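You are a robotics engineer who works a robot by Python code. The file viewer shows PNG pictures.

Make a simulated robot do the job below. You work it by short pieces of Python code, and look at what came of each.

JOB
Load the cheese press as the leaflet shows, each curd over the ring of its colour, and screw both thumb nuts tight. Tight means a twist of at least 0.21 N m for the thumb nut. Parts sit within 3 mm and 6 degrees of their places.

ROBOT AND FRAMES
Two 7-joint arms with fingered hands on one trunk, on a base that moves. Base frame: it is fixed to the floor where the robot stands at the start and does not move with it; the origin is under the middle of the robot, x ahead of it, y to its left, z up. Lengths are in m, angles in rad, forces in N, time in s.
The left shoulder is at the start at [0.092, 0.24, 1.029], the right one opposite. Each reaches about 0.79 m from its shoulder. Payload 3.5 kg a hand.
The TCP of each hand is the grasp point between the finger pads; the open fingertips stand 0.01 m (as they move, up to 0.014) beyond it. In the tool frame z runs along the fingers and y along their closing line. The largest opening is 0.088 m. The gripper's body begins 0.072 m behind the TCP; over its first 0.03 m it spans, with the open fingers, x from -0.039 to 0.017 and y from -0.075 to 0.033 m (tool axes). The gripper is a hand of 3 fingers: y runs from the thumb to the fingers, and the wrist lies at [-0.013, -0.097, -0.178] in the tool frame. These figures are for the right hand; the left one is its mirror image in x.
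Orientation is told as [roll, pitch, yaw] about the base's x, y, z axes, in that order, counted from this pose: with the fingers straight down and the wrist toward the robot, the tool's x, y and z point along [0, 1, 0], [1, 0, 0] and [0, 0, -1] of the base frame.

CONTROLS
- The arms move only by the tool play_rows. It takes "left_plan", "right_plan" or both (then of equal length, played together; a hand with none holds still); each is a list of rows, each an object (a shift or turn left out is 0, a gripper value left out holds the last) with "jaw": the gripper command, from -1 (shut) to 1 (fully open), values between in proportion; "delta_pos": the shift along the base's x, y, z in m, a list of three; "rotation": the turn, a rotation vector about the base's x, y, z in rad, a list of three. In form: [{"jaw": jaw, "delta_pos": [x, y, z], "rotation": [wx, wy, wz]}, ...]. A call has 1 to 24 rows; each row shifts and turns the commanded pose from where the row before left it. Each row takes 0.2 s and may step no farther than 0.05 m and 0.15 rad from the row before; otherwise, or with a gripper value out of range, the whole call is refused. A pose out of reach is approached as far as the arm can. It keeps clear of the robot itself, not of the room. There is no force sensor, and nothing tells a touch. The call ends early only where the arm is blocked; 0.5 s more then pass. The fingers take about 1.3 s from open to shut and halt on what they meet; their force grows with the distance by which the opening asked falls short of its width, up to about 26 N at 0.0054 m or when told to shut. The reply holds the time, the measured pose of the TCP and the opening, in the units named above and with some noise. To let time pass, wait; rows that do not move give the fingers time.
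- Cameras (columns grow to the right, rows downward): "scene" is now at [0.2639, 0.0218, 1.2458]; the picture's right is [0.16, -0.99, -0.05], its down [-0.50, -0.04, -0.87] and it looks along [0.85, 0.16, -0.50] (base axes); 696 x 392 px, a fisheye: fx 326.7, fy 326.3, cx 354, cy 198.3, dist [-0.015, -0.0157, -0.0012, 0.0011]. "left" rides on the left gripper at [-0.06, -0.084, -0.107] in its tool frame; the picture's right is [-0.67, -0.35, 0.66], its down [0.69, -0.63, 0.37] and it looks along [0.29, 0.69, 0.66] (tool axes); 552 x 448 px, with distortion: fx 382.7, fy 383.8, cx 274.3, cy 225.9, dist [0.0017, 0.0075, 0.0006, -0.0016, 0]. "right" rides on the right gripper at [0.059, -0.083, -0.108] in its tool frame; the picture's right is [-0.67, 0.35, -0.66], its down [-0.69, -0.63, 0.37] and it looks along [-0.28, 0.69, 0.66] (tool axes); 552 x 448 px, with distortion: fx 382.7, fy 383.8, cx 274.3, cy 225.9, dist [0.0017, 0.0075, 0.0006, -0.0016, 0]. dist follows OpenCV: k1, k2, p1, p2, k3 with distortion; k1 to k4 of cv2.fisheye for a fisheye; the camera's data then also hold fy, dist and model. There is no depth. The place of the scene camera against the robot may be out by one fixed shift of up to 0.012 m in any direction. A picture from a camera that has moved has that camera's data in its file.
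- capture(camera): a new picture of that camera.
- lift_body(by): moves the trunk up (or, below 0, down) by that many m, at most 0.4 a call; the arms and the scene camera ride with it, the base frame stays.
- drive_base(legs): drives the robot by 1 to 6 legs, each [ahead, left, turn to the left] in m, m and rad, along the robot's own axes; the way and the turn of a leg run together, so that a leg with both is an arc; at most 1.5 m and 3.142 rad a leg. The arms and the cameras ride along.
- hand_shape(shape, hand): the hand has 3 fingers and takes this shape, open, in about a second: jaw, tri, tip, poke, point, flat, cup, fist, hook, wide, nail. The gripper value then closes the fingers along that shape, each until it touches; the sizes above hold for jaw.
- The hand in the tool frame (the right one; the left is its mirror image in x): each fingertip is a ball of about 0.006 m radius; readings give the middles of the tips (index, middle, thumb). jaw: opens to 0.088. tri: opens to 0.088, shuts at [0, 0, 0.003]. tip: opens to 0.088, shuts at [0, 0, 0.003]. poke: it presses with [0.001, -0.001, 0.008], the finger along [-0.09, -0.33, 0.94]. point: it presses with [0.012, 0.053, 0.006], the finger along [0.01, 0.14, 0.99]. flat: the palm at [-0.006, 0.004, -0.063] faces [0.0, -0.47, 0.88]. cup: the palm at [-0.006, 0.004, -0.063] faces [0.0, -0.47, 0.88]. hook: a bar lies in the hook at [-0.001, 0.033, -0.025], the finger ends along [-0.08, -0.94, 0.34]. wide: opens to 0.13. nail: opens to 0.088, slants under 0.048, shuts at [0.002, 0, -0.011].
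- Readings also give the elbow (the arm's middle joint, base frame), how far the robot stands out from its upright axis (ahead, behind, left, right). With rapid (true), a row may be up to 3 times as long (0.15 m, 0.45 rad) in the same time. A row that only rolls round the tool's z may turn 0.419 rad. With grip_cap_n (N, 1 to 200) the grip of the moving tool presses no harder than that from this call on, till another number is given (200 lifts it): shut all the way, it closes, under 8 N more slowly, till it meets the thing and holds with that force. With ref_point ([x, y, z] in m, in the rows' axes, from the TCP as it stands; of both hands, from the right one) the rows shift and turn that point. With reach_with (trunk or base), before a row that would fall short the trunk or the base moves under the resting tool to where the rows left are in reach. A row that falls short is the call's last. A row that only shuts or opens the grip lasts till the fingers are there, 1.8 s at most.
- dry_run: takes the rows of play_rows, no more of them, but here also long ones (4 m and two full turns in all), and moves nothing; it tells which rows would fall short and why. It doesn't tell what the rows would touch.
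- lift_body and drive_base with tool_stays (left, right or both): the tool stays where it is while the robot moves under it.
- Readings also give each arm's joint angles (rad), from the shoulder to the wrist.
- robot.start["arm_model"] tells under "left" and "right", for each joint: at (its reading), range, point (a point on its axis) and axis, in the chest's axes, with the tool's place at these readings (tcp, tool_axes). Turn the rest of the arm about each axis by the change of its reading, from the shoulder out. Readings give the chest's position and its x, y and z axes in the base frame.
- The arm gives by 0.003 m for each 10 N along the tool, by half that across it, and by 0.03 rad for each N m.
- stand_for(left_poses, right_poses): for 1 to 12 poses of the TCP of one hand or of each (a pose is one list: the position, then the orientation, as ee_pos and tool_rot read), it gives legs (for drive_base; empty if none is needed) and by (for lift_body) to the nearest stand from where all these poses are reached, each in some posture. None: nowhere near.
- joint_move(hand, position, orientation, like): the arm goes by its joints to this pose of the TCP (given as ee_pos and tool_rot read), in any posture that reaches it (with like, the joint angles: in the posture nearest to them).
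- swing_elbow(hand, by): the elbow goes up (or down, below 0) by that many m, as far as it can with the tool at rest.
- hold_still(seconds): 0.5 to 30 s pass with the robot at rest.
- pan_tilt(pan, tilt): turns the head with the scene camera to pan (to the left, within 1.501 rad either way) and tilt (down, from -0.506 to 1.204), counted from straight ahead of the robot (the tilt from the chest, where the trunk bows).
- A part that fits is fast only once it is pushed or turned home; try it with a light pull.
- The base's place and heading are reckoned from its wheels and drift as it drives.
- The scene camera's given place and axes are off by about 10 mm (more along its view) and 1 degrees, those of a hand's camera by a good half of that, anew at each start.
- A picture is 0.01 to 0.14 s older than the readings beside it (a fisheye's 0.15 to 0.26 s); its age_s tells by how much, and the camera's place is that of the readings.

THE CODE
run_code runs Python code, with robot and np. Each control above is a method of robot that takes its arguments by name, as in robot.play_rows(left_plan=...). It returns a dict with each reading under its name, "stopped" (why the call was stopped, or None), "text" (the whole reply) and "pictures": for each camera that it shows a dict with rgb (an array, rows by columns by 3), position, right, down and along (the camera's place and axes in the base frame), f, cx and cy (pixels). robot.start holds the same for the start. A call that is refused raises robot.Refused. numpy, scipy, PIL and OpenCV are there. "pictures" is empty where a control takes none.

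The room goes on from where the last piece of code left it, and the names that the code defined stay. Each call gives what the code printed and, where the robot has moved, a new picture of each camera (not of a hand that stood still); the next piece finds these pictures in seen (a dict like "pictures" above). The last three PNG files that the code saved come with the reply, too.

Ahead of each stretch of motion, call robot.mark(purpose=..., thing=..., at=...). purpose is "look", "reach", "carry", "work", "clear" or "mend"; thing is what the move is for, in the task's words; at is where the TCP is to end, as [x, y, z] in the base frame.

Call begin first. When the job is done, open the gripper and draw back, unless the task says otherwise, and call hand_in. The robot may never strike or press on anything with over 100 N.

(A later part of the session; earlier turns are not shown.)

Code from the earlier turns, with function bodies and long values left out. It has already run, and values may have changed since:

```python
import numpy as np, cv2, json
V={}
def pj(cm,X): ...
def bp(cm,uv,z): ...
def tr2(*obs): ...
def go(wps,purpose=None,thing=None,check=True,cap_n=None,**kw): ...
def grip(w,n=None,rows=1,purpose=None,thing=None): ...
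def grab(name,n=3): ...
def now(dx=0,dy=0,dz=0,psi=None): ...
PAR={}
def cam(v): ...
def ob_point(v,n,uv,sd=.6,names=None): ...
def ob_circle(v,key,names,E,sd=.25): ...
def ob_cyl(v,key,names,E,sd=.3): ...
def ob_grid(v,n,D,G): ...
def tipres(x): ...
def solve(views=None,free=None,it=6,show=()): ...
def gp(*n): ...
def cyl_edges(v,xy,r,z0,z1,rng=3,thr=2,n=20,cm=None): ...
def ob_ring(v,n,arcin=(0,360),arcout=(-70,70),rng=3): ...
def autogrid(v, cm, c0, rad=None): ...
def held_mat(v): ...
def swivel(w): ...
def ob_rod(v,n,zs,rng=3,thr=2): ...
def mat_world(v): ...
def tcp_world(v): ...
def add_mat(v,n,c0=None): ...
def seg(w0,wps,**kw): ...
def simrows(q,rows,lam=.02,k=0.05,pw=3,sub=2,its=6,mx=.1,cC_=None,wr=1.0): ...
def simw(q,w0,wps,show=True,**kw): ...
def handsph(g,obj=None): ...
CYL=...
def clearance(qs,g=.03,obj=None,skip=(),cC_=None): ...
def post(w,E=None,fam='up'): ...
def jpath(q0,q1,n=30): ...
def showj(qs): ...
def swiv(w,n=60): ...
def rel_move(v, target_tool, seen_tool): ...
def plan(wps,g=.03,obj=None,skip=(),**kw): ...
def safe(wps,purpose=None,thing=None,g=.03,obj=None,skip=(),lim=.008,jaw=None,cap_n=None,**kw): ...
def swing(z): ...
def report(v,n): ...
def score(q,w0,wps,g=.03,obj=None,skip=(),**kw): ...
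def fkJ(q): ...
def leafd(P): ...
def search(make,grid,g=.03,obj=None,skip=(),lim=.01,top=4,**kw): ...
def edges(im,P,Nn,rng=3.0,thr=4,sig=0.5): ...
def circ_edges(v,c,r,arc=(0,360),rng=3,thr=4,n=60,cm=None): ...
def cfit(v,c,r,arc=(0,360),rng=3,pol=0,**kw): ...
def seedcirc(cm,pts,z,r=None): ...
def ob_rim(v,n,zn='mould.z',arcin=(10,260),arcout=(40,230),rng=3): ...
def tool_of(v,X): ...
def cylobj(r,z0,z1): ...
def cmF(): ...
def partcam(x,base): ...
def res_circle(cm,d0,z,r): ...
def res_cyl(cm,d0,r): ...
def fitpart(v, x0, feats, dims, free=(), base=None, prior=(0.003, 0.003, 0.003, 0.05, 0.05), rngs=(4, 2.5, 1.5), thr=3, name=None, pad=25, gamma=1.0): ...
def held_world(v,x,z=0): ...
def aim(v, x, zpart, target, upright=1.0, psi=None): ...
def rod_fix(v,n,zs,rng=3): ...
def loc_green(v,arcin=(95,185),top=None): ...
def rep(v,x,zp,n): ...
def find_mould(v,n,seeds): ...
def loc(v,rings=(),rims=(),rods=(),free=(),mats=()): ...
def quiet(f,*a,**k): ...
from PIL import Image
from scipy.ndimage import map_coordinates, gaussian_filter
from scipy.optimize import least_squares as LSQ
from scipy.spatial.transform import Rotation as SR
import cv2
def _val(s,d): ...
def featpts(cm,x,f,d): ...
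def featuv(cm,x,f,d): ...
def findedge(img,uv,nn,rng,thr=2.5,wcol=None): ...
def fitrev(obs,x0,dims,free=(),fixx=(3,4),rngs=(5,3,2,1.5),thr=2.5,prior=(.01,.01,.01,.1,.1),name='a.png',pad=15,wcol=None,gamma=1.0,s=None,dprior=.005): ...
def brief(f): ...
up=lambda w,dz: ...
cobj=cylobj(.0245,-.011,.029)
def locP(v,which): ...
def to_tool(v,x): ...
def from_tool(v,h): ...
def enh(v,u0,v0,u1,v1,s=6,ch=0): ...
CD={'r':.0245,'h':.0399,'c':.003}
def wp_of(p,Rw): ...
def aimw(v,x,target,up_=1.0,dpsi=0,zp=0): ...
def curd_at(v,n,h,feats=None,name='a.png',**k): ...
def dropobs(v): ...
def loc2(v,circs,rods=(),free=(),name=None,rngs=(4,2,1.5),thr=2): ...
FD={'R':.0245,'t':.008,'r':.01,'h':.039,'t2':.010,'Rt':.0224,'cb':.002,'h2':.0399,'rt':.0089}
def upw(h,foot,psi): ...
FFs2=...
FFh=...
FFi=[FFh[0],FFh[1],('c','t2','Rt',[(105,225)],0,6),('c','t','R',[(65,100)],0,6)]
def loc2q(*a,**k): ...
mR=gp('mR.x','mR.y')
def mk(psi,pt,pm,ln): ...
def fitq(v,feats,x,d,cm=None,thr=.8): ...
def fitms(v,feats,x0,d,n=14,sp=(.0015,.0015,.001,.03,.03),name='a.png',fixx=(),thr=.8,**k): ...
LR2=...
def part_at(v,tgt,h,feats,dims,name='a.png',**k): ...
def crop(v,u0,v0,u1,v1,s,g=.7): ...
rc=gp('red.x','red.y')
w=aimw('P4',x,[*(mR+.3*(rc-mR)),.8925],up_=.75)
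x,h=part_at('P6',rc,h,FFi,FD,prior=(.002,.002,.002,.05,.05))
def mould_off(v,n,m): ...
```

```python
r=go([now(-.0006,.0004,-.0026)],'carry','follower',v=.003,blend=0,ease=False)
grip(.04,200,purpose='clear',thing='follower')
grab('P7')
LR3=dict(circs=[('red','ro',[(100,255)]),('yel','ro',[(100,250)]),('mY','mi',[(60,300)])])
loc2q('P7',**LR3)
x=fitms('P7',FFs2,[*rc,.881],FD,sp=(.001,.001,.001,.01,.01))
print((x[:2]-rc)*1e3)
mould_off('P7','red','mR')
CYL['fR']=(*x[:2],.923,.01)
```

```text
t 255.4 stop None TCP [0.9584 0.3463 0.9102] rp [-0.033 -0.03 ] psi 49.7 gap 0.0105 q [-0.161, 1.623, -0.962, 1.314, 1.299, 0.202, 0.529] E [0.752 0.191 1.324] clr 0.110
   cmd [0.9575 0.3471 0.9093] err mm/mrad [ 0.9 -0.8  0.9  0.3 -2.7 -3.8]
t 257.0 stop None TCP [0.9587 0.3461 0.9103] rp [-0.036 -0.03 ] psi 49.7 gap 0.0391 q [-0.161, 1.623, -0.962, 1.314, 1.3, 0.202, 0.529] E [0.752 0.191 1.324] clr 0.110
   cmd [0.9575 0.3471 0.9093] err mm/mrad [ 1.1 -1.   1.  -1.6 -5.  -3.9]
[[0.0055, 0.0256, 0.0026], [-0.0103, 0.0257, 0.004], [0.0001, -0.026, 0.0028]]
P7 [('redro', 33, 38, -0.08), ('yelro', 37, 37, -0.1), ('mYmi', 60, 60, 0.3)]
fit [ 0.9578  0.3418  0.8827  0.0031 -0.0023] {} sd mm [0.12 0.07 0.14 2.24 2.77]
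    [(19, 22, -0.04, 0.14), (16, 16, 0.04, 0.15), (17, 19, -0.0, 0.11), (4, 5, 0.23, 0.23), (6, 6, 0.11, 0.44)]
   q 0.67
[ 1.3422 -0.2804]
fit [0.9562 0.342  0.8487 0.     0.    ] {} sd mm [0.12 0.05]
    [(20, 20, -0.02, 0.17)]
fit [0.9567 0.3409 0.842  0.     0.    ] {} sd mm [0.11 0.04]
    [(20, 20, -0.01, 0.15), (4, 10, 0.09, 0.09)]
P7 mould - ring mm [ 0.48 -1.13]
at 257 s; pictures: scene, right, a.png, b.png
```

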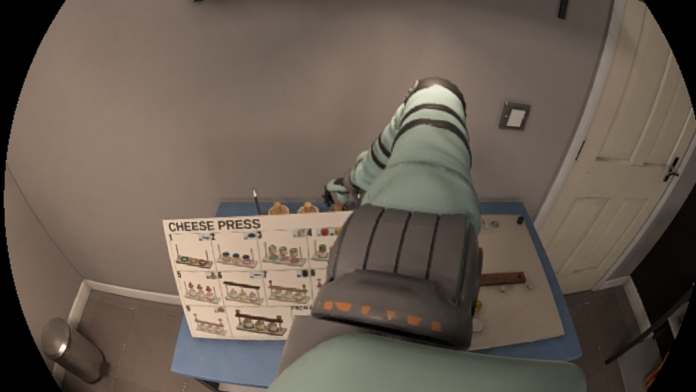

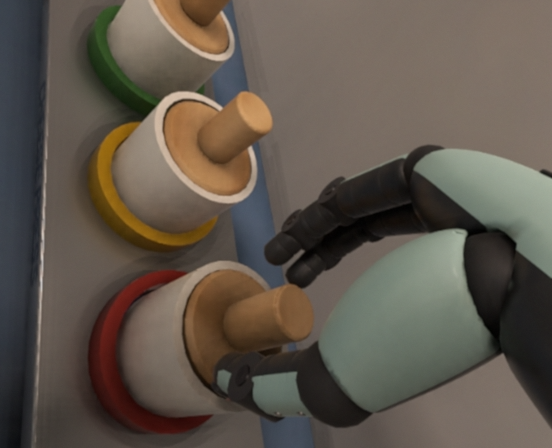

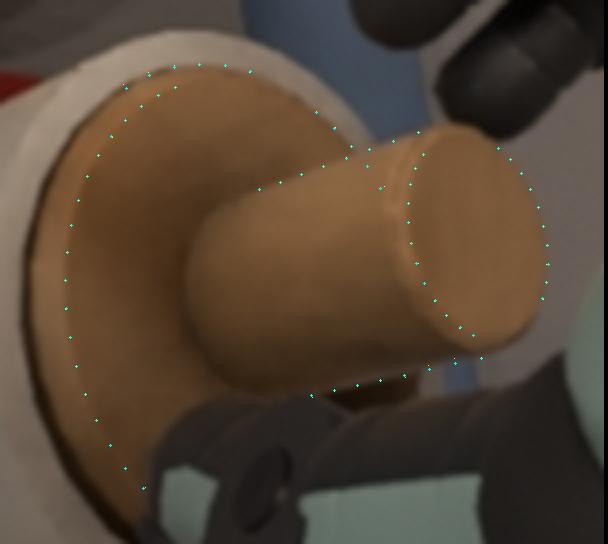

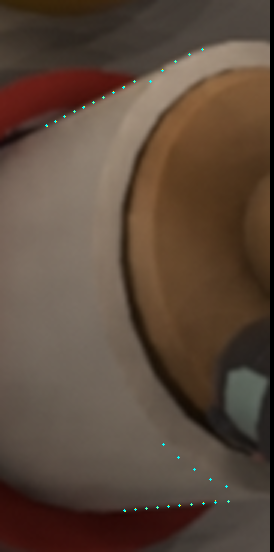

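```python
Image.fromarray(np.hstack([crop('M1',0,0,160,150,5),crop('M3',0,0,160,150,5)])).save('a.png')
Image.fromarray(np.hstack([crop('D1',300,100,400,230,6),crop('R3',110,340,230,448,7)[:756][:, :840] if False else cv2.resize(crop('R3',110,340,230,448,7),(867,780))])).save('b.png')
HL=np.array([.7586,.1264,.844]);HR=np.array([.7493,-.150,.844])
for k in V:
    cm=cam(k); o=[]
    for n,p in (('L',HL),('R',HR)):
        c=cm[0]@(p-cm[1]); u=np.ravel(pj(cm,p))
        if c[2]>0 and 5<u[0]<547 and 5<u[1]<443 and abs(c[0]/c[2])<.9 and abs(c[1]/c[2])<.7: o.append((n,np.round(u).tolist(),round(float(np.linalg.norm(c)),2)))
    if o: print(k,o)
```

```text
R0 [('R', [225.0, 83.0], 0.53)]
R1 [('R', [152.0, 158.0], 0.66)]
C1 [('L', [410.0, 353.0], 0.26)]
C2 [('L', [447.0, 351.0], 0.25)]
L1 [('R', [298.0, 338.0], 0.22)]
L2 [('R', [343.0, 316.0], 0.2)]
L3 [('R', [316.0, 324.0], 0.21)]
M1 [('R', [78.0, 41.0], 0.23)]
M3 [('R', [90.0, 23.0], 0.21)]
P1 [('R', [328.0, 203.0], 0.29)]
P2 [('R', [372.0, 193.0], 0.28)]
P3 [('R', [348.0, 202.0], 0.29)]
at 257 s; pictures: a.png, b.png
```

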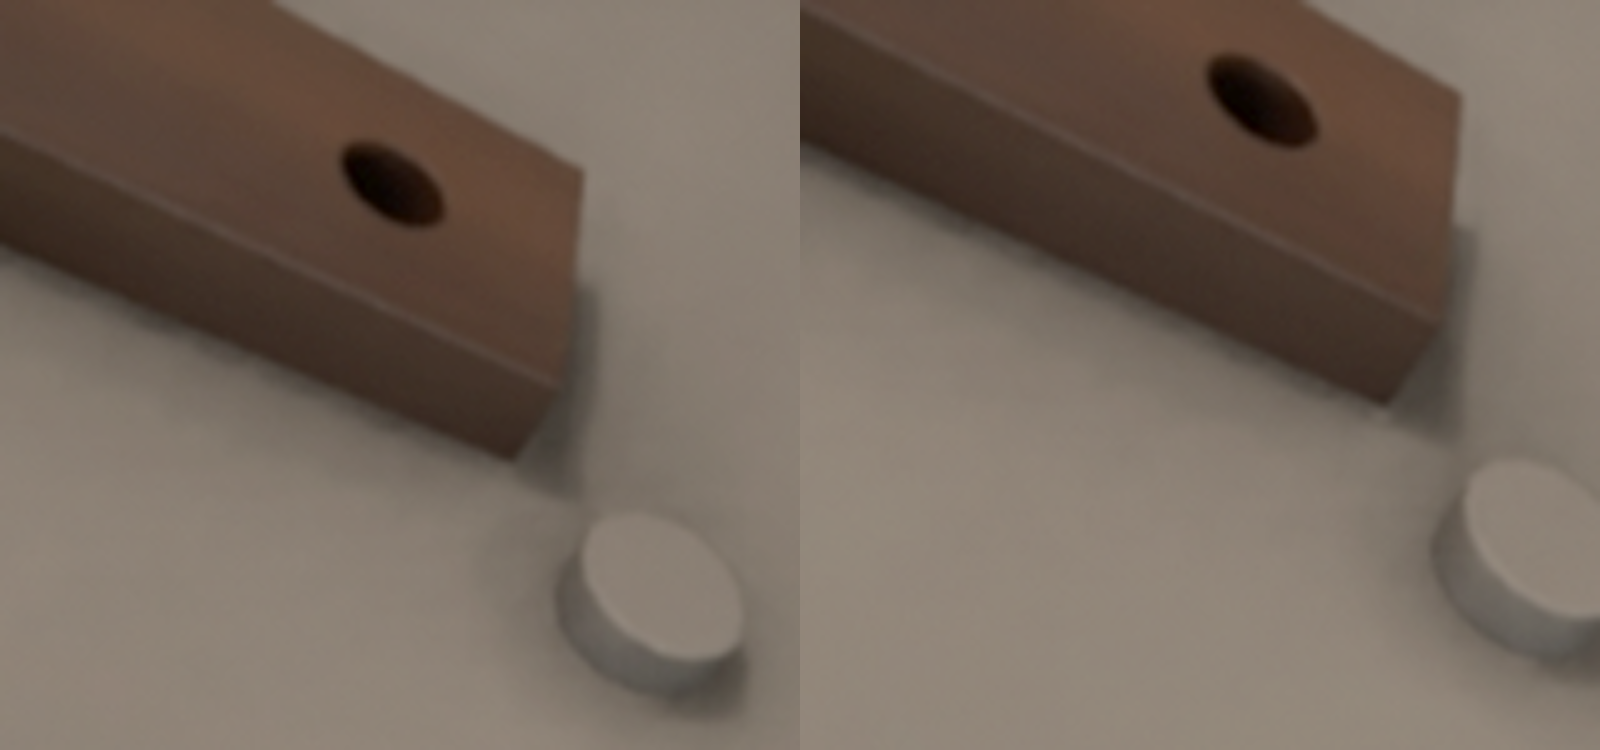

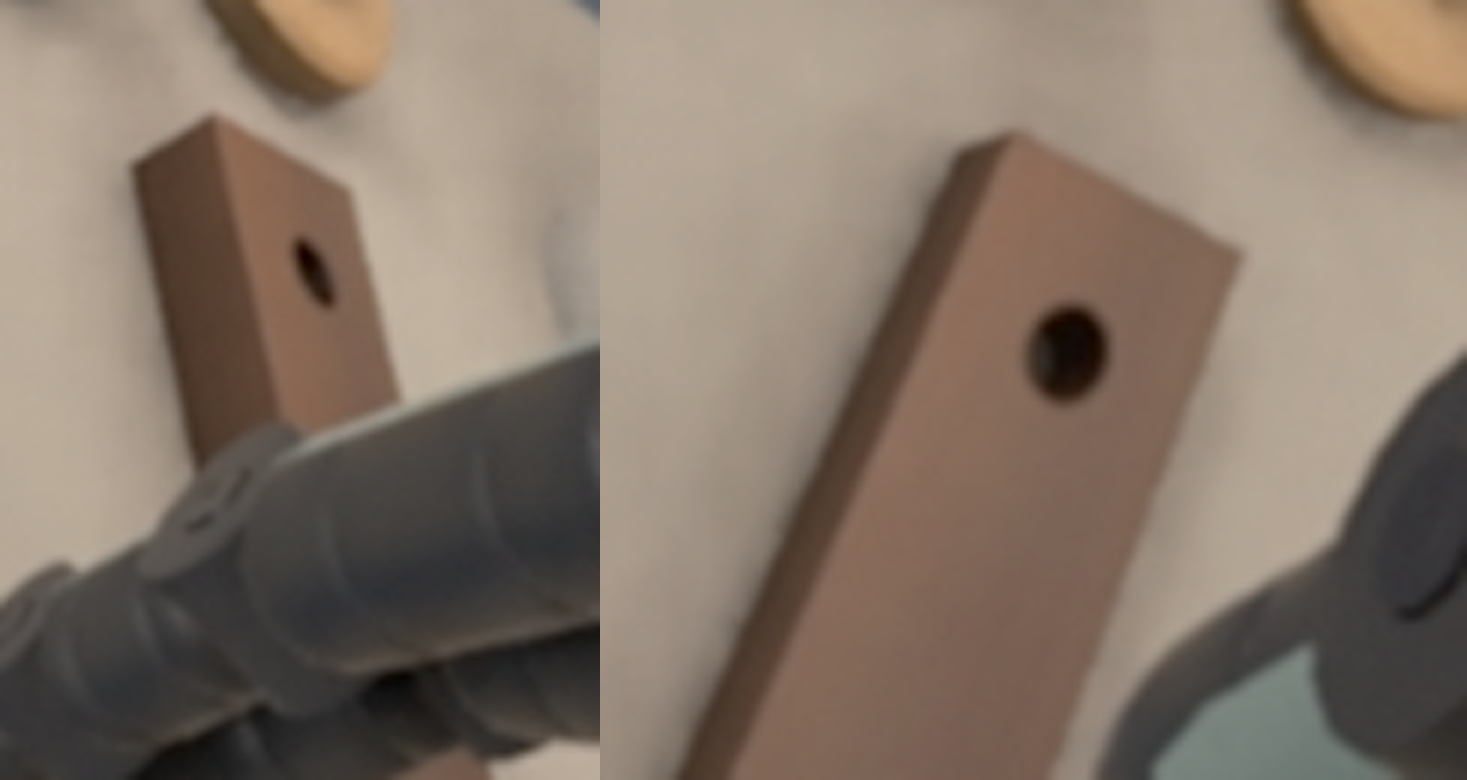

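```python
def opts(x,f,d):
    Rm=SR.from_rotvec([x[3],x[4],0]).as_matrix()@SR.from_rotvec([0,0,x[5]]).as_matrix()
    if f[0]=='l':
        a=np.array([_val(s,d) for s in f[1]],float); b=np.array([_val(s,d) for s in f[2]],float); s=np.linspace(0,1,f[3])[:,None]
        Pn=a+(b-a)*s; Tn=np.tile((b-a)/np.linalg.norm(b-a),(f[3],1))
    else:
        c=np.array([_val(s,d) for s in f[1]],float); r=_val(f[2],d); a=np.radians(np.concatenate([np.arange(p,q,f[4]) for p,q in f[3]]))
        Pn=c+np.c_[r*np.cos(a),r*np.sin(a),0*a]; Tn=np.c_[-np.sin(a),np.cos(a),0*a]
    return Pn@Rm.T+np.array(x[:3]),Tn@Rm.T
def ouv(cm,x,f,d):
    X,Tn=opts(x,f,d); uv=np.atleast_2d(pj(cm,X)); t=np.atleast_2d(pj(cm,X+1e-4*Tn))-uv; t/=np.linalg.norm(t,axis=1)[:,None]+1e-12
    return uv,np.c_[-t[:,1],t[:,0]]
def handmask(img):
    return None
def fitobj(obs,x0,dims,free=(),fixx=(3,4),rngs=(5,3,2,1.5),thr=1.5,prior=(.01,.01,.01,.1,.1,.1),name='a.png',pad=15,gamma=.8,s=None,dprior=.005,masks=None,quiet_=False):
    x=np.array(x0,float); xi=x.copy(); d=dict(dims); d0=dict(dims); ix=[i for i in range(6) if i not in fixx]
    def un(p):
        xx=x.copy(); xx[ix]=p[:len(ix)]; dd=dict(d); dd.update(zip(free,p[len(ix):])); return xx,dd
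    O=[(o[0],o[1],o[2] if len(o)>2 else cam(o[0]),gaussian_filter(V[o[0]]['rgb'].astype(float),(.5,.5,0))) for o in obs]
    for rng in rngs:
        E=[]
        for v,fs,cm,img in O:
            for f in fs:
                uv,nn=ouv(cm,x,f,d); e,ok=findedge(img,uv,nn,rng,thr)
                if masks and v in masks: ok&=masks[v](uv)
                E.append((v,cm,f,e,ok))
        def res(p):
            xx,dd=un(p); R_=[]
            for v,cm,f,e,ok in E:
                uv,nn=ouv(cm,xx,f,dd); R_.append((((e-uv)*nn).sum(1))[ok]/.3)
            R_.append((xx-xi)[ix]/np.array(prior)[ix]); R_.append([(dd[k]-d0[k])/dprior for k in free])
            return np.concatenate(R_)
        so=LSQ(res,np.r_[x[ix],[d[k] for k in free]],loss='cauchy',f_scale=1.5,x_scale=1e-3); x,d=un(so.x)
    C=np.linalg.inv(so.jac.T@so.jac); sd=np.sqrt(np.diag(C)); globals()['FCOV']=C
    info=[];pts={}
    for v,cm,f,e,ok in E:
        uv,nn=ouv(cm,x,f,d); rr=(((e-uv)*nn).sum(1))[ok]; info.append((int(ok.sum()),len(ok),round(float(np.median(rr)),2) if ok.any() else 0,round(float(np.median(abs(rr))),2) if ok.any() else 0)); pts.setdefault(v,[]).append((uv[ok],e[ok]))
    if not quiet_: print('fit',np.round(x,4),{k:round(float(d[k]),4) for k in free},'sd mm',np.round(sd*1e3,2)); print('   ',info)
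    if name:
        tiles=[]
        for v,L in pts.items():
            U=np.vstack([l[0] for l in L]); img=V[v]['rgb']; H,W=img.shape[:2]
            u0,v0=np.maximum(U.min(0)-pad,0).astype(int); u1,v1=np.minimum(U.max(0)+pad,[W,H]).astype(int)
            sc=s or max(2,int(800/max(u1-u0,v1-v0))); t=crop(v,u0,v0,u1,v1,sc,gamma)
            for uv,e in L:
                for p in uv: cv2.circle(t,(int((p[0]-u0+.5)*sc),int((p[1]-v0+.5)*sc)),1,(0,255,255),-1)
            tiles.append(t)
        Hh=max(t.shape[0] for t in tiles); Image.fromarray(np.hstack([np.pad(t,((0,Hh-t.shape[0]),(0,4),(0,0))) for t in tiles])).save(name)
    return x,d
cm=cam('M1')
for uv,z in [((116.5,34),.845),((111,77),.845),((103,92),.8295),((78.5,36.5),.845),((0,27),.845),((55,0),.845)]: print(np.round(bp(cm,uv,z),4))
cm=cam('R3')
for uv,z in [((167.5,358),.845),((199,375),.845),((174.8,389),.845),((159.5,362),.8295)]: print(np.round(bp(cm,uv,z),4))
cm=cam('D1')
for uv,z in [((335.5,119),.845),((358.5,131),.845),((352.3,145.5),.845),((322,127.5),.8295)]: print(np.round(bp(cm,uv,z),4))
```

```text
[ 0.7661 -0.1674  0.845 ]
[ 0.7352 -0.1664  0.845 ]
[ 0.738  -0.168   0.8295]
[ 0.7514 -0.1498  0.845 ]
[ 0.7355 -0.1203  0.845 ]
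[ 0.7673 -0.1377  0.845 ]
[0.7442 0.1453 0.845 ]
[0.7753 0.1446 0.845 ]
[0.7595 0.1274 0.845 ]
[0.7457 0.1448 0.8295]
[0.7373 0.142  0.845 ]
[0.7688 0.1424 0.845 ]
[0.7529 0.1251 0.845 ]
[0.7426 0.1452 0.8295]
at 257 s; pictures: none, as the robot has not moved
```

```python
BD={'w':.016,'hb':.012,'S':.14,'L':.158,'rh':.005}
def bfe(y0,y1,n=14,hole=None,end=None):
    fs=[('l',('w',y0,'hb'),('w',y1,'hb'),n),('l',('-w',y0,'hb'),('-w',y1,'hb'),n),('l',('-w',y0,0),('-w',y1,0),n)]
    if hole: fs.append(('o',(0,'S' if hole>0 else '-S','hb'),'rh',[(0,360)],15))
    if end: fs.append(('l',('-w+.002','L' if end>0 else '-L','hb'),('w-.002','L' if end>0 else '-L','hb'),8))
    return fs
xb0=[.757,-.012,.8295,0,0,-.028]
xb,d=fitobj([('M1',bfe(-.155,-.125,8,-1,-1)),('R3',bfe(.10,.155,10,1,1)),('D1',bfe(.125,.155,8,1,1)),('L1',bfe(-.06,.06,14,-1))],xb0,BD,free=('w','hb','S','L','rh'),fixx=(2,3,4),rngs=(8,6,4,3,2),s=3)
for v,fs in [('M1',bfe(-.155,-.125,8,-1,-1)),('M3',bfe(-.155,-.13,8,-1,-1)),('R3',bfe(.10,.155,10,1,1)),('D1',bfe(.125,.155,8,1,1)),('L1',bfe(-.06,.06,14,-1))]:
    print(v); fitobj([(v,fs)],xb,d,free=('w','hb','L','rh'),fixx=(2,3,4),rngs=(4,3,2,1.5),name=None)
```

```text
fit [ 0.7573 -0.0113  0.8295  0.      0.     -0.0249] {'w': 0.0163, 'hb': 0.0112, 'S': 0.1402, 'L': 0.1582, 'rh': 0.0047} sd mm [0.07 0.05 0.34 0.07 0.08 0.06 0.12 0.04]
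    [(0, 8, 0, 0), (0, 8, 0, 0), (7, 8, 0.06, 0.1), (8, 24, -0.25, 0.92), (5, 8, -1.21, 1.21), (9, 10, -0.01, 0.08), (10, 10, 0.69, 0.69), (10, 10, -0.4, 0.4), (24, 24, 0.05, 0.29), (8, 8, 0.16, 0.16), (8, 8, -0.37, 0.37), (8, 8, -0.22, 0.22), (0, 8, 0, 0), (24, 24, -0.43, 0.54), (8, 8, -0.6, 0.6), (9, 14, -1.39, 1.39), (12, 14, -1.47, 1.47), (0, 14, 0, 0), (24, 24, 0.04, 0.09)]
M1
fit [ 0.7561 -0.01    0.8295  0.      0.     -0.0159] {'w': 0.0163, 'hb': 0.013, 'L': 0.1581, 'rh': 0.0047} sd mm [0.92 0.06 6.21 0.13 0.12 0.12 0.05]
    [(6, 8, -0.61, 0.61), (8, 8, -0.18, 0.18), (8, 8, 0.04, 0.07), (24, 24, -0.02, 0.17), (5, 8, 0.01, 0.2)]
M3
fit [ 0.7569 -0.0107  0.8295  0.      0.     -0.0228] {'w': 0.0164, 'hb': 0.013, 'L': 0.158, 'rh': 0.0047} sd mm [0.81 0.06 5.7  0.1  0.1  0.1  0.04]
    [(3, 8, -0.71, 0.71), (8, 8, -0.07, 0.07), (8, 8, -0.01, 0.08), (24, 24, -0.06, 0.14), (5, 8, -0.0, 0.11)]
R3
fit [ 0.757  -0.012   0.8295  0.      0.     -0.0212] {'w': 0.0159, 'hb': 0.0133, 'L': 0.1581, 'rh': 0.0047} sd mm [0.36 0.1  2.63 0.07 0.26 0.11 0.05]
    [(8, 10, -0.03, 0.05), (10, 10, 0.02, 0.04), (10, 10, -0.02, 0.06), (24, 24, -0.02, 0.04), (8, 8, 0.01, 0.08)]
D1
fit [ 0.7544 -0.0124  0.8295  0.      0.     -0.0177] {'w': 0.0159, 'hb': 0.0131, 'L': 0.1577, 'rh': 0.0043} sd mm [1.29 0.17 9.   0.17 0.13 0.17 0.09]
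    [(7, 8, -0.19, 0.19), (8, 8, -0.15, 0.15), (8, 8, 0.01, 0.04), (24, 24, -0.02, 0.12), (8, 8, -0.04, 0.07)]
L1
fit [ 0.754  -0.0107  0.8295  0.      0.     -0.0154] {'w': 0.0159, 'hb': 0.0131, 'L': 0.1582, 'rh': 0.0047} sd mm [0.11 0.07 0.58 0.06 0.12 5.   0.05]
    [(13, 14, -0.05, 0.05), (14, 14, -0.06, 0.16), (13, 14, -0.0, 0.2), (24, 24, 0.0, 0.06)]
at 257 s; pictures: a.png
```

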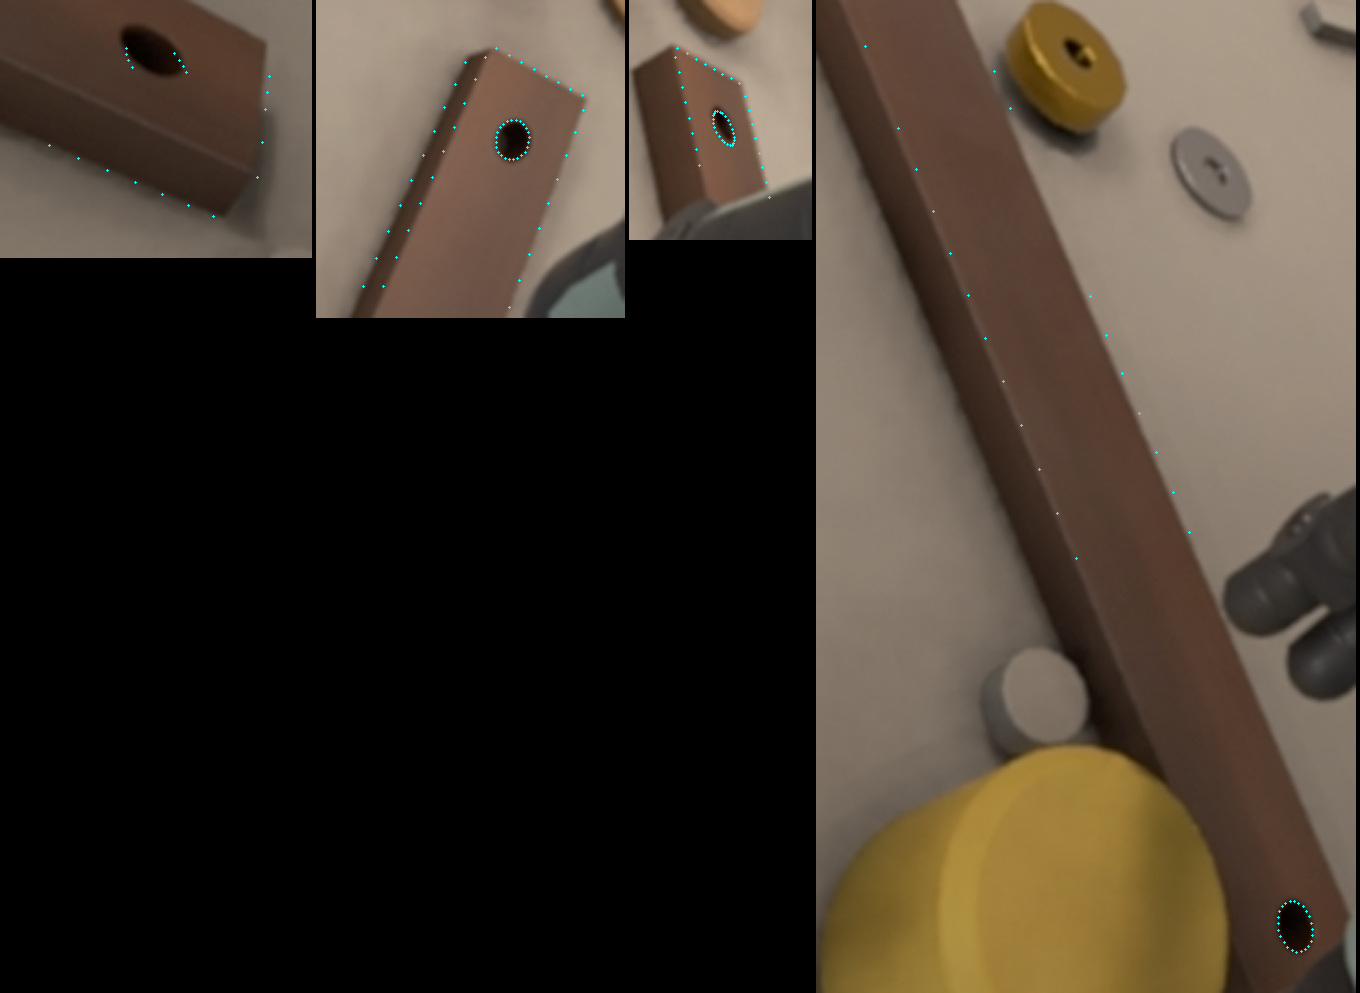

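```python
BD={'w':.016,'hb':.0131,'S':.14,'L':.158,'rh':.0047}
print(gp('rodL.x','rodL.y','rodL.z','rodR.x','rodR.y','rodR.z','rod.r'),gp('red.x','red.y','yel.x','yel.y','green.x','green.y'))
Image.fromarray(np.hstack([crop('M8',300,30,410,120,8),crop('K4',190,0,270,60,12)])).save('a.png')
for k in V:
    cm=cam(k); p=np.array([.956,.287,.95]); c=cm[0]@(p-cm[1]); u=np.ravel(pj(cm,p))
    if c[2]>0 and 5<u[0]<547 and 5<u[1]<443 and abs(c[0]/c[2])<.9 and abs(c[1]/c[2])<.7: print(k,np.round(u),round(float(np.linalg.norm(c)),2),end='; ')
```

```text
[0.9573 0.567  0.976  0.9557 0.2865 0.9762 0.0038] [0.9564 0.3421 0.9568 0.4271 0.9571 0.512 ]
D4 [413. 437.] 0.15;
at 257 s; pictures: a.png
```

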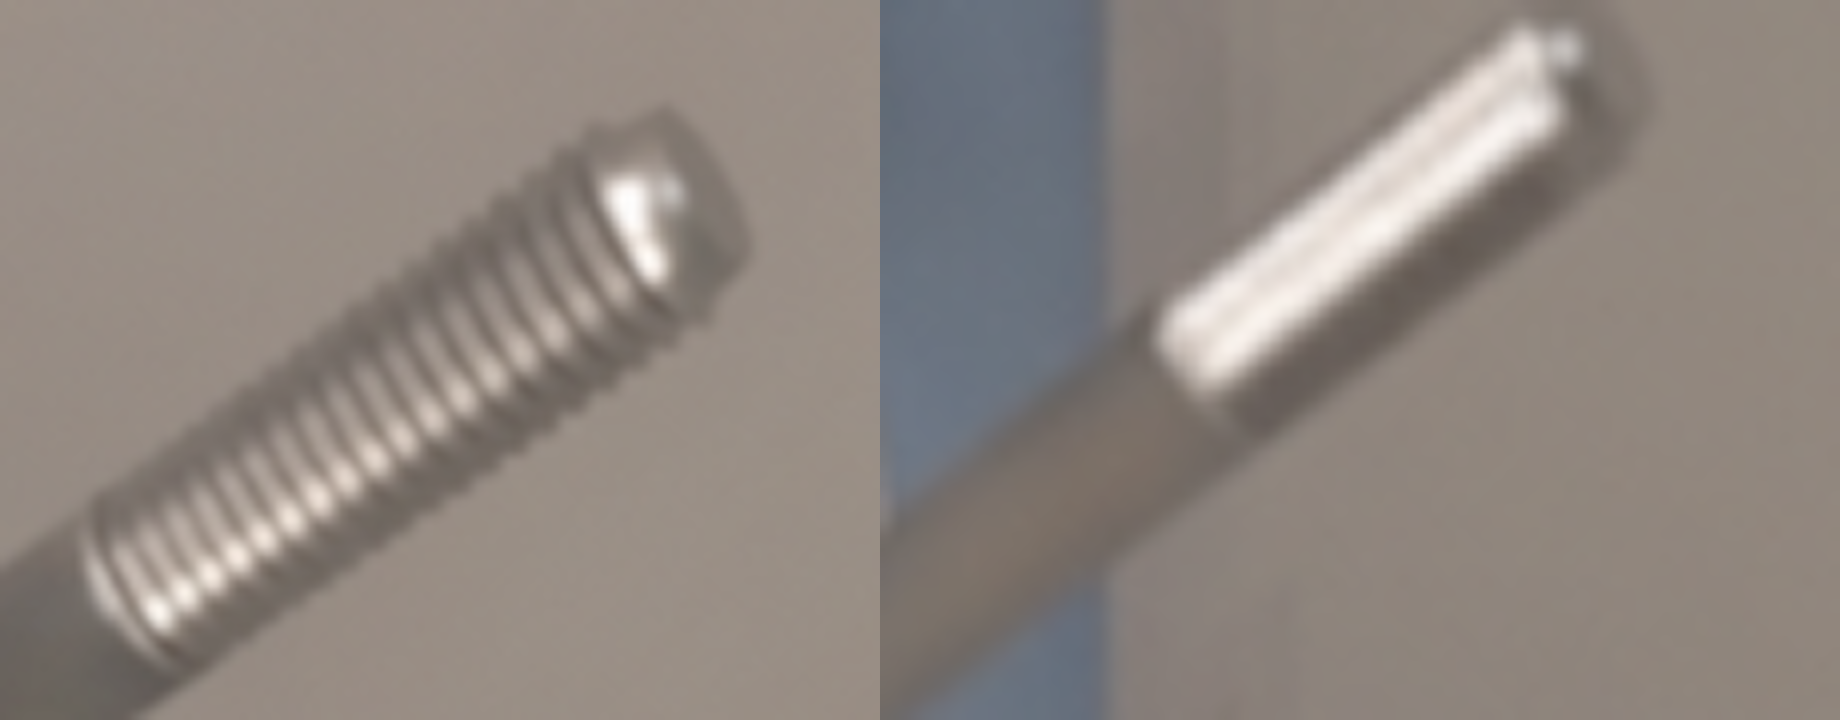

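```python
def visible(p,m=5):
    o=[]
    for k in V:
        cm=cam(k); c=cm[0].T@(np.array(p)-cm[1]); u=np.ravel(pj(cm,np.array(p)))
        if c[2]>0 and m<u[0]<552-m and m<u[1]<448-m and abs(c[0]/c[2])<.9 and abs(c[1]/c[2])<.7: o.append((k,np.round(u).astype(int).tolist(),round(float(np.linalg.norm(c)),2)))
    return o
print(visible([.956,.287,.90]))
for v in ['K4','E1','E2']:
    xr_,d=fitrev([(v,[('c',0,.036,[(95,265)],0,4)] if v=='K4' else [('c',0,.036,[(-60,60),(110,250)],0,4),('c',0,.0295,[(110,250)],0,4)])],[*rc,PAR['ring.z']],{},fixx=(2,3,4),rngs=(6,4,3,2,1.5),name=None)
    for z0,z1 in [(.85,.89),(.90,.945)]:
        xx,d=fitrev([(v,[('s',z0,z1,.0038,(1,-1),14)])],[.956,.287,0],{},fixx=(2,3,4),rngs=(5,3,2,1.5),name=None,thr=1,prior=(.002,.002,1,1,1))
        cm=cam(v); e=np.array([.956,.287])-cm[1][:2]; e/=np.linalg.norm(e); n=np.array([e[1],-e[0]])
        print(v,'lateral dir',n.round(2),'rod - ring - nominal, mm: %.2f'%(1e3*n@(xx[:2]-xr_[:2]-np.array([-.0002,-.055]))),'raw %.2f'%(1e3*n@(xx[:2]-[.9562,.2871])))
```

```text
[('R3', [393, 311], 0.47), ('A1', [515, 353], 0.45), ('R2', [455, 309], 0.63), ('B1', [208, 240], 0.27), ('D1', [457, 44], 0.53), ('D2', [477, 28], 0.53), ('D4', [299, 433], 0.18), ('D5', [433, 441], 0.15), ('D6', [437, 440], 0.15), ('D7', [436, 440], 0.15), ('E1', [328, 113], 0.25), ('E2', [379, 86], 0.24), ('E3', [380, 85], 0.24), ('K4', [165, 75], 0.27), ('N1', [464, 259], 0.3), ('N2', [518, 244], 0.29), ('N3', [490, 252], 0.3), ('O2', [527, 278], 0.36)]
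fit [0.954  0.3401 0.8487 0.     0.    ] {} sd mm [0.07 0.09]
    [(36, 42, -0.01, 0.11)]
fit [0.9509 0.2815 0.     0.     0.    ] {} sd mm [1.19 1.87]
    [(28, 28, -0.02, 0.13)]
K4 lateral dir [ 0.84 -0.54] rod - ring - nominal, mm: -0.50 raw -1.46
fit [0.953 0.285 0.    0.    0.   ] {} sd mm [1.1  1.72]
    [(25, 28, 0.01, 0.17)]
K4 lateral dir [ 0.84 -0.54] rod - ring - nominal, mm: -0.55 raw -1.50
fit [0.9565 0.3421 0.8487 0.     0.    ] {} sd mm [0.07 0.07]
    [(62, 65, 0.08, 0.14), (35, 35, -0.21, 0.21)]
fit [0.9503 0.2803 0.     0.     0.    ] {} sd mm [2.15 2.42]
    [(28, 28, -0.0, 0.24)]
E1 lateral dir [ 0.75 -0.67] rod - ring - nominal, mm: 0.07 raw 0.15
fit [0.9531 0.2835 0.     0.     0.    ] {} sd mm [1.34 1.51]
    [(28, 28, 0.01, 0.05)]
E1 lateral dir [ 0.75 -0.67] rod - ring - nominal, mm: -0.03 raw 0.05
fit [0.9564 0.342  0.8487 0.     0.    ] {} sd mm [0.07 0.06]
    [(63, 65, 0.12, 0.16), (35, 35, -0.17, 0.17)]
fit [0.95   0.2804 0.     0.     0.    ] {} sd mm [1.58 1.7 ]
    [(28, 28, -0.0, 0.19)]
E2 lateral dir [ 0.73 -0.68] rod - ring - nominal, mm: -0.02 raw 0.04
fit [0.9541 0.2849 0.     0.     0.    ] {} sd mm [1.07 1.15]
    [(28, 28, -0.01, 0.04)]
E2 lateral dir [ 0.73 -0.68] rod - ring - nominal, mm: -0.06 raw -0.01
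at 257 s; pictures: none, as the robot has not moved
```

```python
PAR['rodR.x'],PAR['rodR.y']=.9562,.2871
rodR=np.array([.9562,.2871]); rodL=np.array([.9573,.5670])
CYL['rodR']=(*rodR,.977,.004);CYL['rodL']=(*rodL,.977,.004)
print(visible([.804,.044,.84])); print(visible([.679,.005,.84]))
print(tr2(('L1',(227,47)),('L3',(240,22))),tr2(('L1',(71.5,100.5)),('P2',(172,27))),tr2(('L1',(71.5,100.5)),('P1',(128,61))))
Image.fromarray(np.hstack([crop('L2',40,0,140,100,7),crop('P2',115,0,215,100,7)])).save('a.png')
Image.fromarray(np.hstack([crop('D1',270,290,350,370,7),crop('D1',360,220,440,300,7),crop('L3',200,0,280,80,7)])).save('b.png')
```

```text
[('R1', [45, 58], 0.7), ('D1', [405, 258], 0.32), ('D2', [432, 245], 0.31), ('L1', [227, 53], 0.3), ('L2', [255, 9], 0.29), ('L3', [237, 29], 0.3)]
[('R0', [81, 24], 0.47), ('R1', [29, 130], 0.62), ('D1', [317, 321], 0.2), ('D2', [352, 306], 0.19), ('L1', [66, 92], 0.21), ('L2', [86, 26], 0.19), ('L3', [70, 56], 0.2), ('P1', [116, 55], 0.22), ('P2', [159, 21], 0.19), ('P3', [135, 44], 0.21)]
(array([0.7932, 0.0388, 0.8507]), array([0.0008, 0.0008])) (array([ 0.6784, -0.001 ,  0.8434]), array([0.0007, 0.0007])) (array([ 0.6787, -0.0009,  0.843 ]), array([0.0007, 0.0007]))
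at 257 s; pictures: a.png, b.png
```

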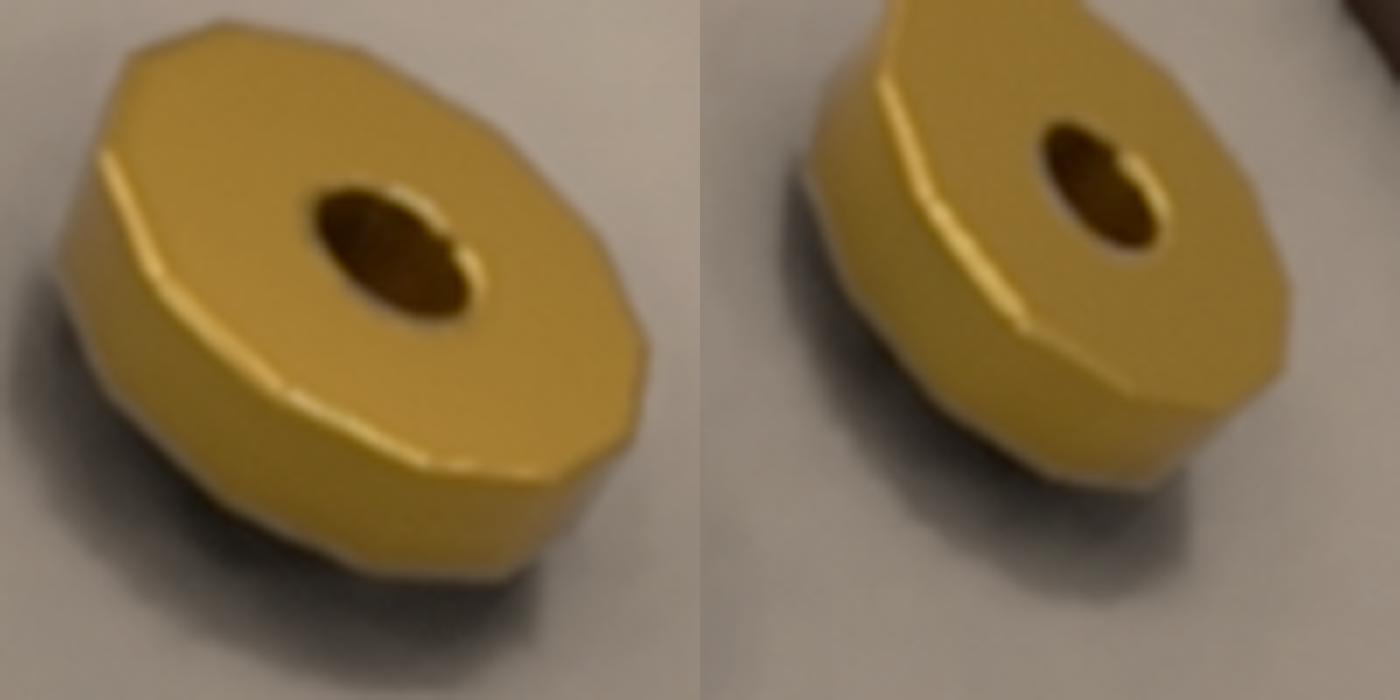

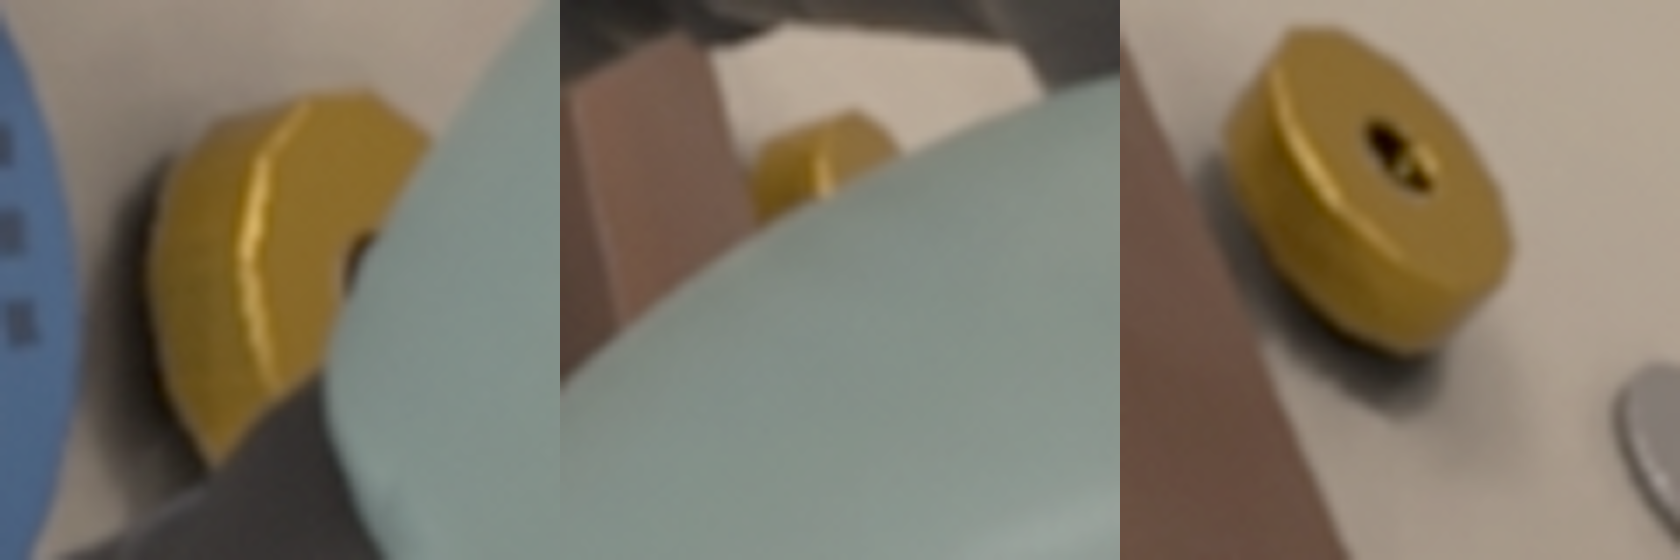

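```python
ND={'R':.0148,'t':.009,'rh':.004}
NF=[('c',0,'R',[(0,360)],0,8),('c','-t','R',[(115,245)],0,8),('c',0,'rh',[(0,360)],0,15)]
x2,d=fitrev([('L1',NF),('L2',NF),('P1',NF),('P3',NF)],[.6785,-.001,.843],ND,free=('R','t','rh'),fixx=(3,4),rngs=(5,3,2),s=4,name='a.png')
p1=bp(cam('L1'),(227,47),x2[2]); print(p1)
x1,d=fitrev([('L1',NF),('L3',NF)],p1,d,fixx=(2,3,4),rngs=(5,3,2),s=6,name='b.png')
NUT={'n1':x1[:3].copy(),'n2':x2[:3].copy()}; ND=d
print(visible([.853,.023,.831])); print(visible([.955,-.146,.831])); print(visible([.935,-.047,.845])); print(visible([.966,-.23,.845]))
```

```text
fit [ 0.6804 -0.0005  0.8418  0.      0.    ] {'R': 0.0148, 't': 0.0086, 'rh': 0.0042} sd mm [0.06 0.04 0.06 0.03 0.09 0.04]
    [(27, 45, -0.31, 1.07), (7, 16, 0.84, 0.95), (12, 24, 0.01, 1.4), (41, 45, -0.24, 0.53), (16, 16, 1.14, 1.14), (24, 24, 0.08, 0.4), (44, 45, 0.09, 0.3), (15, 16, -0.12, 0.22), (24, 24, -0.17, 0.59), (44, 45, 0.21, 0.5), (15, 16, -0.38, 0.38), (24, 24, -0.14, 0.86)]
[0.8044 0.0479 0.8418]
fit [0.8038 0.0472 0.8418 0.     0.    ] {} sd mm [0.09 0.08]
    [(43, 45, -0.15, 0.27), (16, 16, 0.11, 0.23), (24, 24, -0.65, 0.65), (41, 45, 0.39, 1.38), (11, 16, -1.02, 1.08), (13, 24, 1.44, 1.44)]
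[('R1', [72, 54], 0.74), ('D1', [426, 286], 0.36), ('D2', [451, 276], 0.35), ('G1', [75, 233], 0.2), ('G2', [91, 199], 0.17), ('G3', [91, 200], 0.17), ('K1', [34, 368], 0.13), ('K2', [34, 368], 0.13), ('K6', [51, 353], 0.13), ('K7', [50, 353], 0.13), ('K8', [23, 353], 0.15), ('L1', [274, 90], 0.34), ('L2', [301, 56], 0.32), ('L3', [284, 71], 0.33)]
[('R0', [245, 11], 0.71), ('R1', [181, 86], 0.82), ('G1', [349, 341], 0.3), ('G2', [388, 332], 0.27), ('G3', [387, 333], 0.27), ('I1', [191, 181], 0.23), ('I2', [233, 155], 0.21), ('I3', [233, 156], 0.21), ('L1', [408, 247], 0.4), ('L2', [440, 229], 0.39), ('L3', [421, 236], 0.39), ('P1', [361, 98], 0.47), ('P2', [390, 86], 0.46), ('P3', [374, 95], 0.47)]
[('R1', [135, 51], 0.79), ('D1', [495, 356], 0.44), ('D2', [521, 350], 0.43), ('G1', [268, 245], 0.24), ('G2', [304, 222], 0.21), ('G3', [304, 223], 0.21), ('L1', [368, 152], 0.38), ('L2', [398, 126], 0.37), ('L3', [380, 137], 0.37), ('P1', [319, 15], 0.44), ('P3', [333, 9], 0.43)]
[('R0', [290, 39], 0.73), ('R1', [221, 106], 0.83), ('G1', [428, 408], 0.35), ('G2', [474, 407], 0.33), ('G3', [473, 407], 0.33), ('I1', [296, 228], 0.27), ('I2', [339, 211], 0.26), ('I3', [339, 211], 0.26), ('L1', [463, 320], 0.42), ('L2', [499, 306], 0.41), ('L3', [478, 311], 0.41), ('P1', [407, 147], 0.51), ('P2', [437, 138], 0.5), ('P3', [420, 145], 0.5)]
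at 257 s; pictures: a.png, b.png
```

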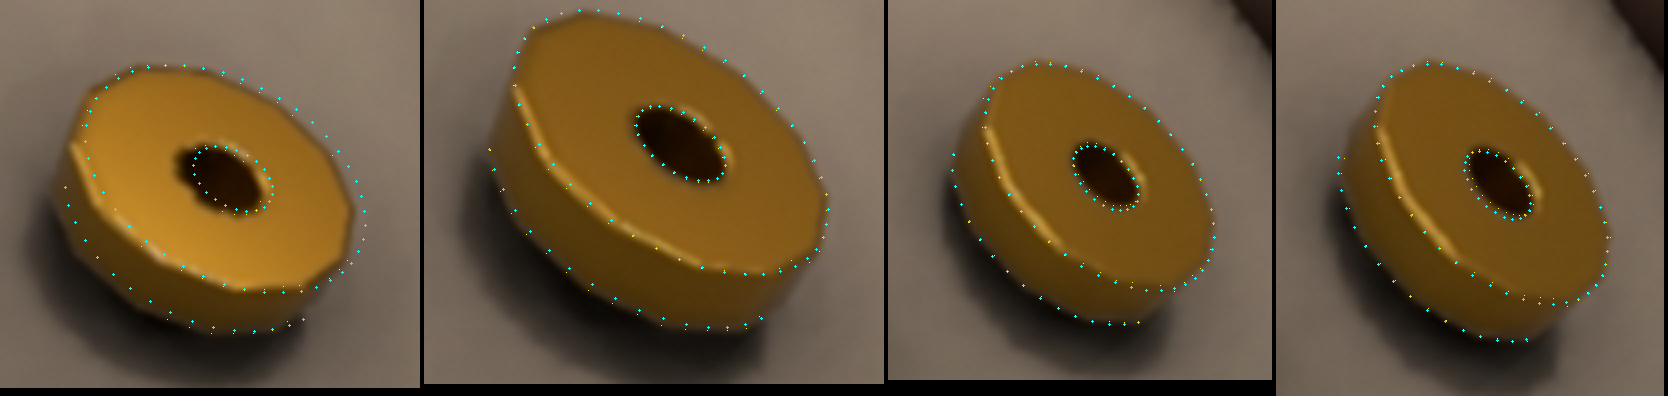

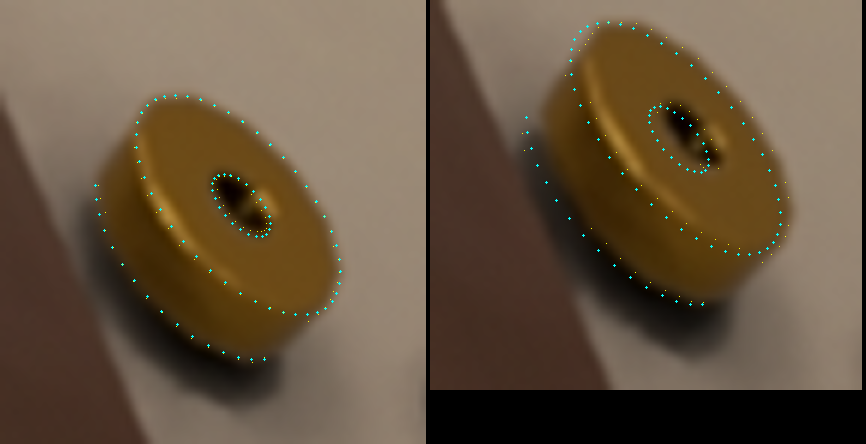

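```python
CYL['n1']=(.805,.047,.843,.015);CYL['n2']=(.680,-.0005,.843,.015);CYL['s1']=(.935,-.047,.852,.008);CYL['s2']=(.966,-.23,.852,.008)
print(np.array(cobj)[:3])
bobj=[(x_,y_,.006,.006) for x_ in np.linspace(-.186,.122,16) for y_ in (-.011,.011)]
def mk(pt,pm,ln):
    wg=(.757,.021,.841,-1,0,0)
    return [now(0,0,.05),(.978,.335,1.008,58,ln,pt),(.972,.24,1.008,62,ln,pt),(.84,.09,.97,pm,0,0),up(wg,.07),up(wg,.03),wg]
search(mk,[(0,-4,-7),(20,35),(4,8)],g=.045,skip=('mR','fR'),top=4,v=.04)
```

```text
[[ 0.0185 -0.002  -0.011   0.005 ]
 [ 0.0128  0.0118 -0.011   0.005 ]
 [-0.001   0.0175 -0.011   0.005 ]]
1.06 (-7, 20, 4) 0.2 0.53 [-0.55  1.43 -1.45  1.59  2.09  1.14  0.07  0.71  0.11  1.28] {'wall': (0.034, 3, 4), 'table': (0.001, 16, 0), 'rodR': (0.007, 2, 2), 'mY': (0.033, 0, 0), 'fY': (0.031, 0, 0), 'n1': (0.002, 16, 0), 'n2': (0.01, 16, 2)}
1.06 (-7, 35, 4) 0.2 0.51 [-0.55  1.43 -1.44  1.59  2.09  1.13  0.07  0.71  0.11  1.28] {'wall': (0.034, 3, 4), 'table': (0.001, 17, 0), 'rodR': (0.007, 2, 2), 'mY': (0.033, 0, 0), 'fY': (0.031, 0, 0), 'n1': (0.002, 17, 0), 'n2': (0.01, 17, 2)}
1.06 (-4, 35, 4) 0.2 0.55 [-0.53  1.43 -1.48  1.59  2.09  1.15  0.08  0.71  0.11  1.28] {'wall': (0.034, 2, 4), 'table': (0.001, 17, 0), 'rodR': (0.01, 2, 2), 'mY': (0.033, 0, 0), 'fY': (0.031, 0, 0), 'n1': (0.002, 17, 0), 'n2': (0.01, 17, 2)}
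1.06 (-4, 20, 4) 0.2 0.56 [-0.52  1.43 -1.49  1.59  2.09  1.15  0.08  0.71  0.11  1.28] {'wall': (0.034, 2, 4), 'table': (0.001, 16, 0), 'rodR': (0.01, 2, 2), 'mY': (0.033, 0, 0), 'fY': (0.031, 0, 0), 'n1': (0.002, 16, 0), 'n2': (0.01, 16, 2)}
at 257 s; pictures: none, as the robot has not moved
```

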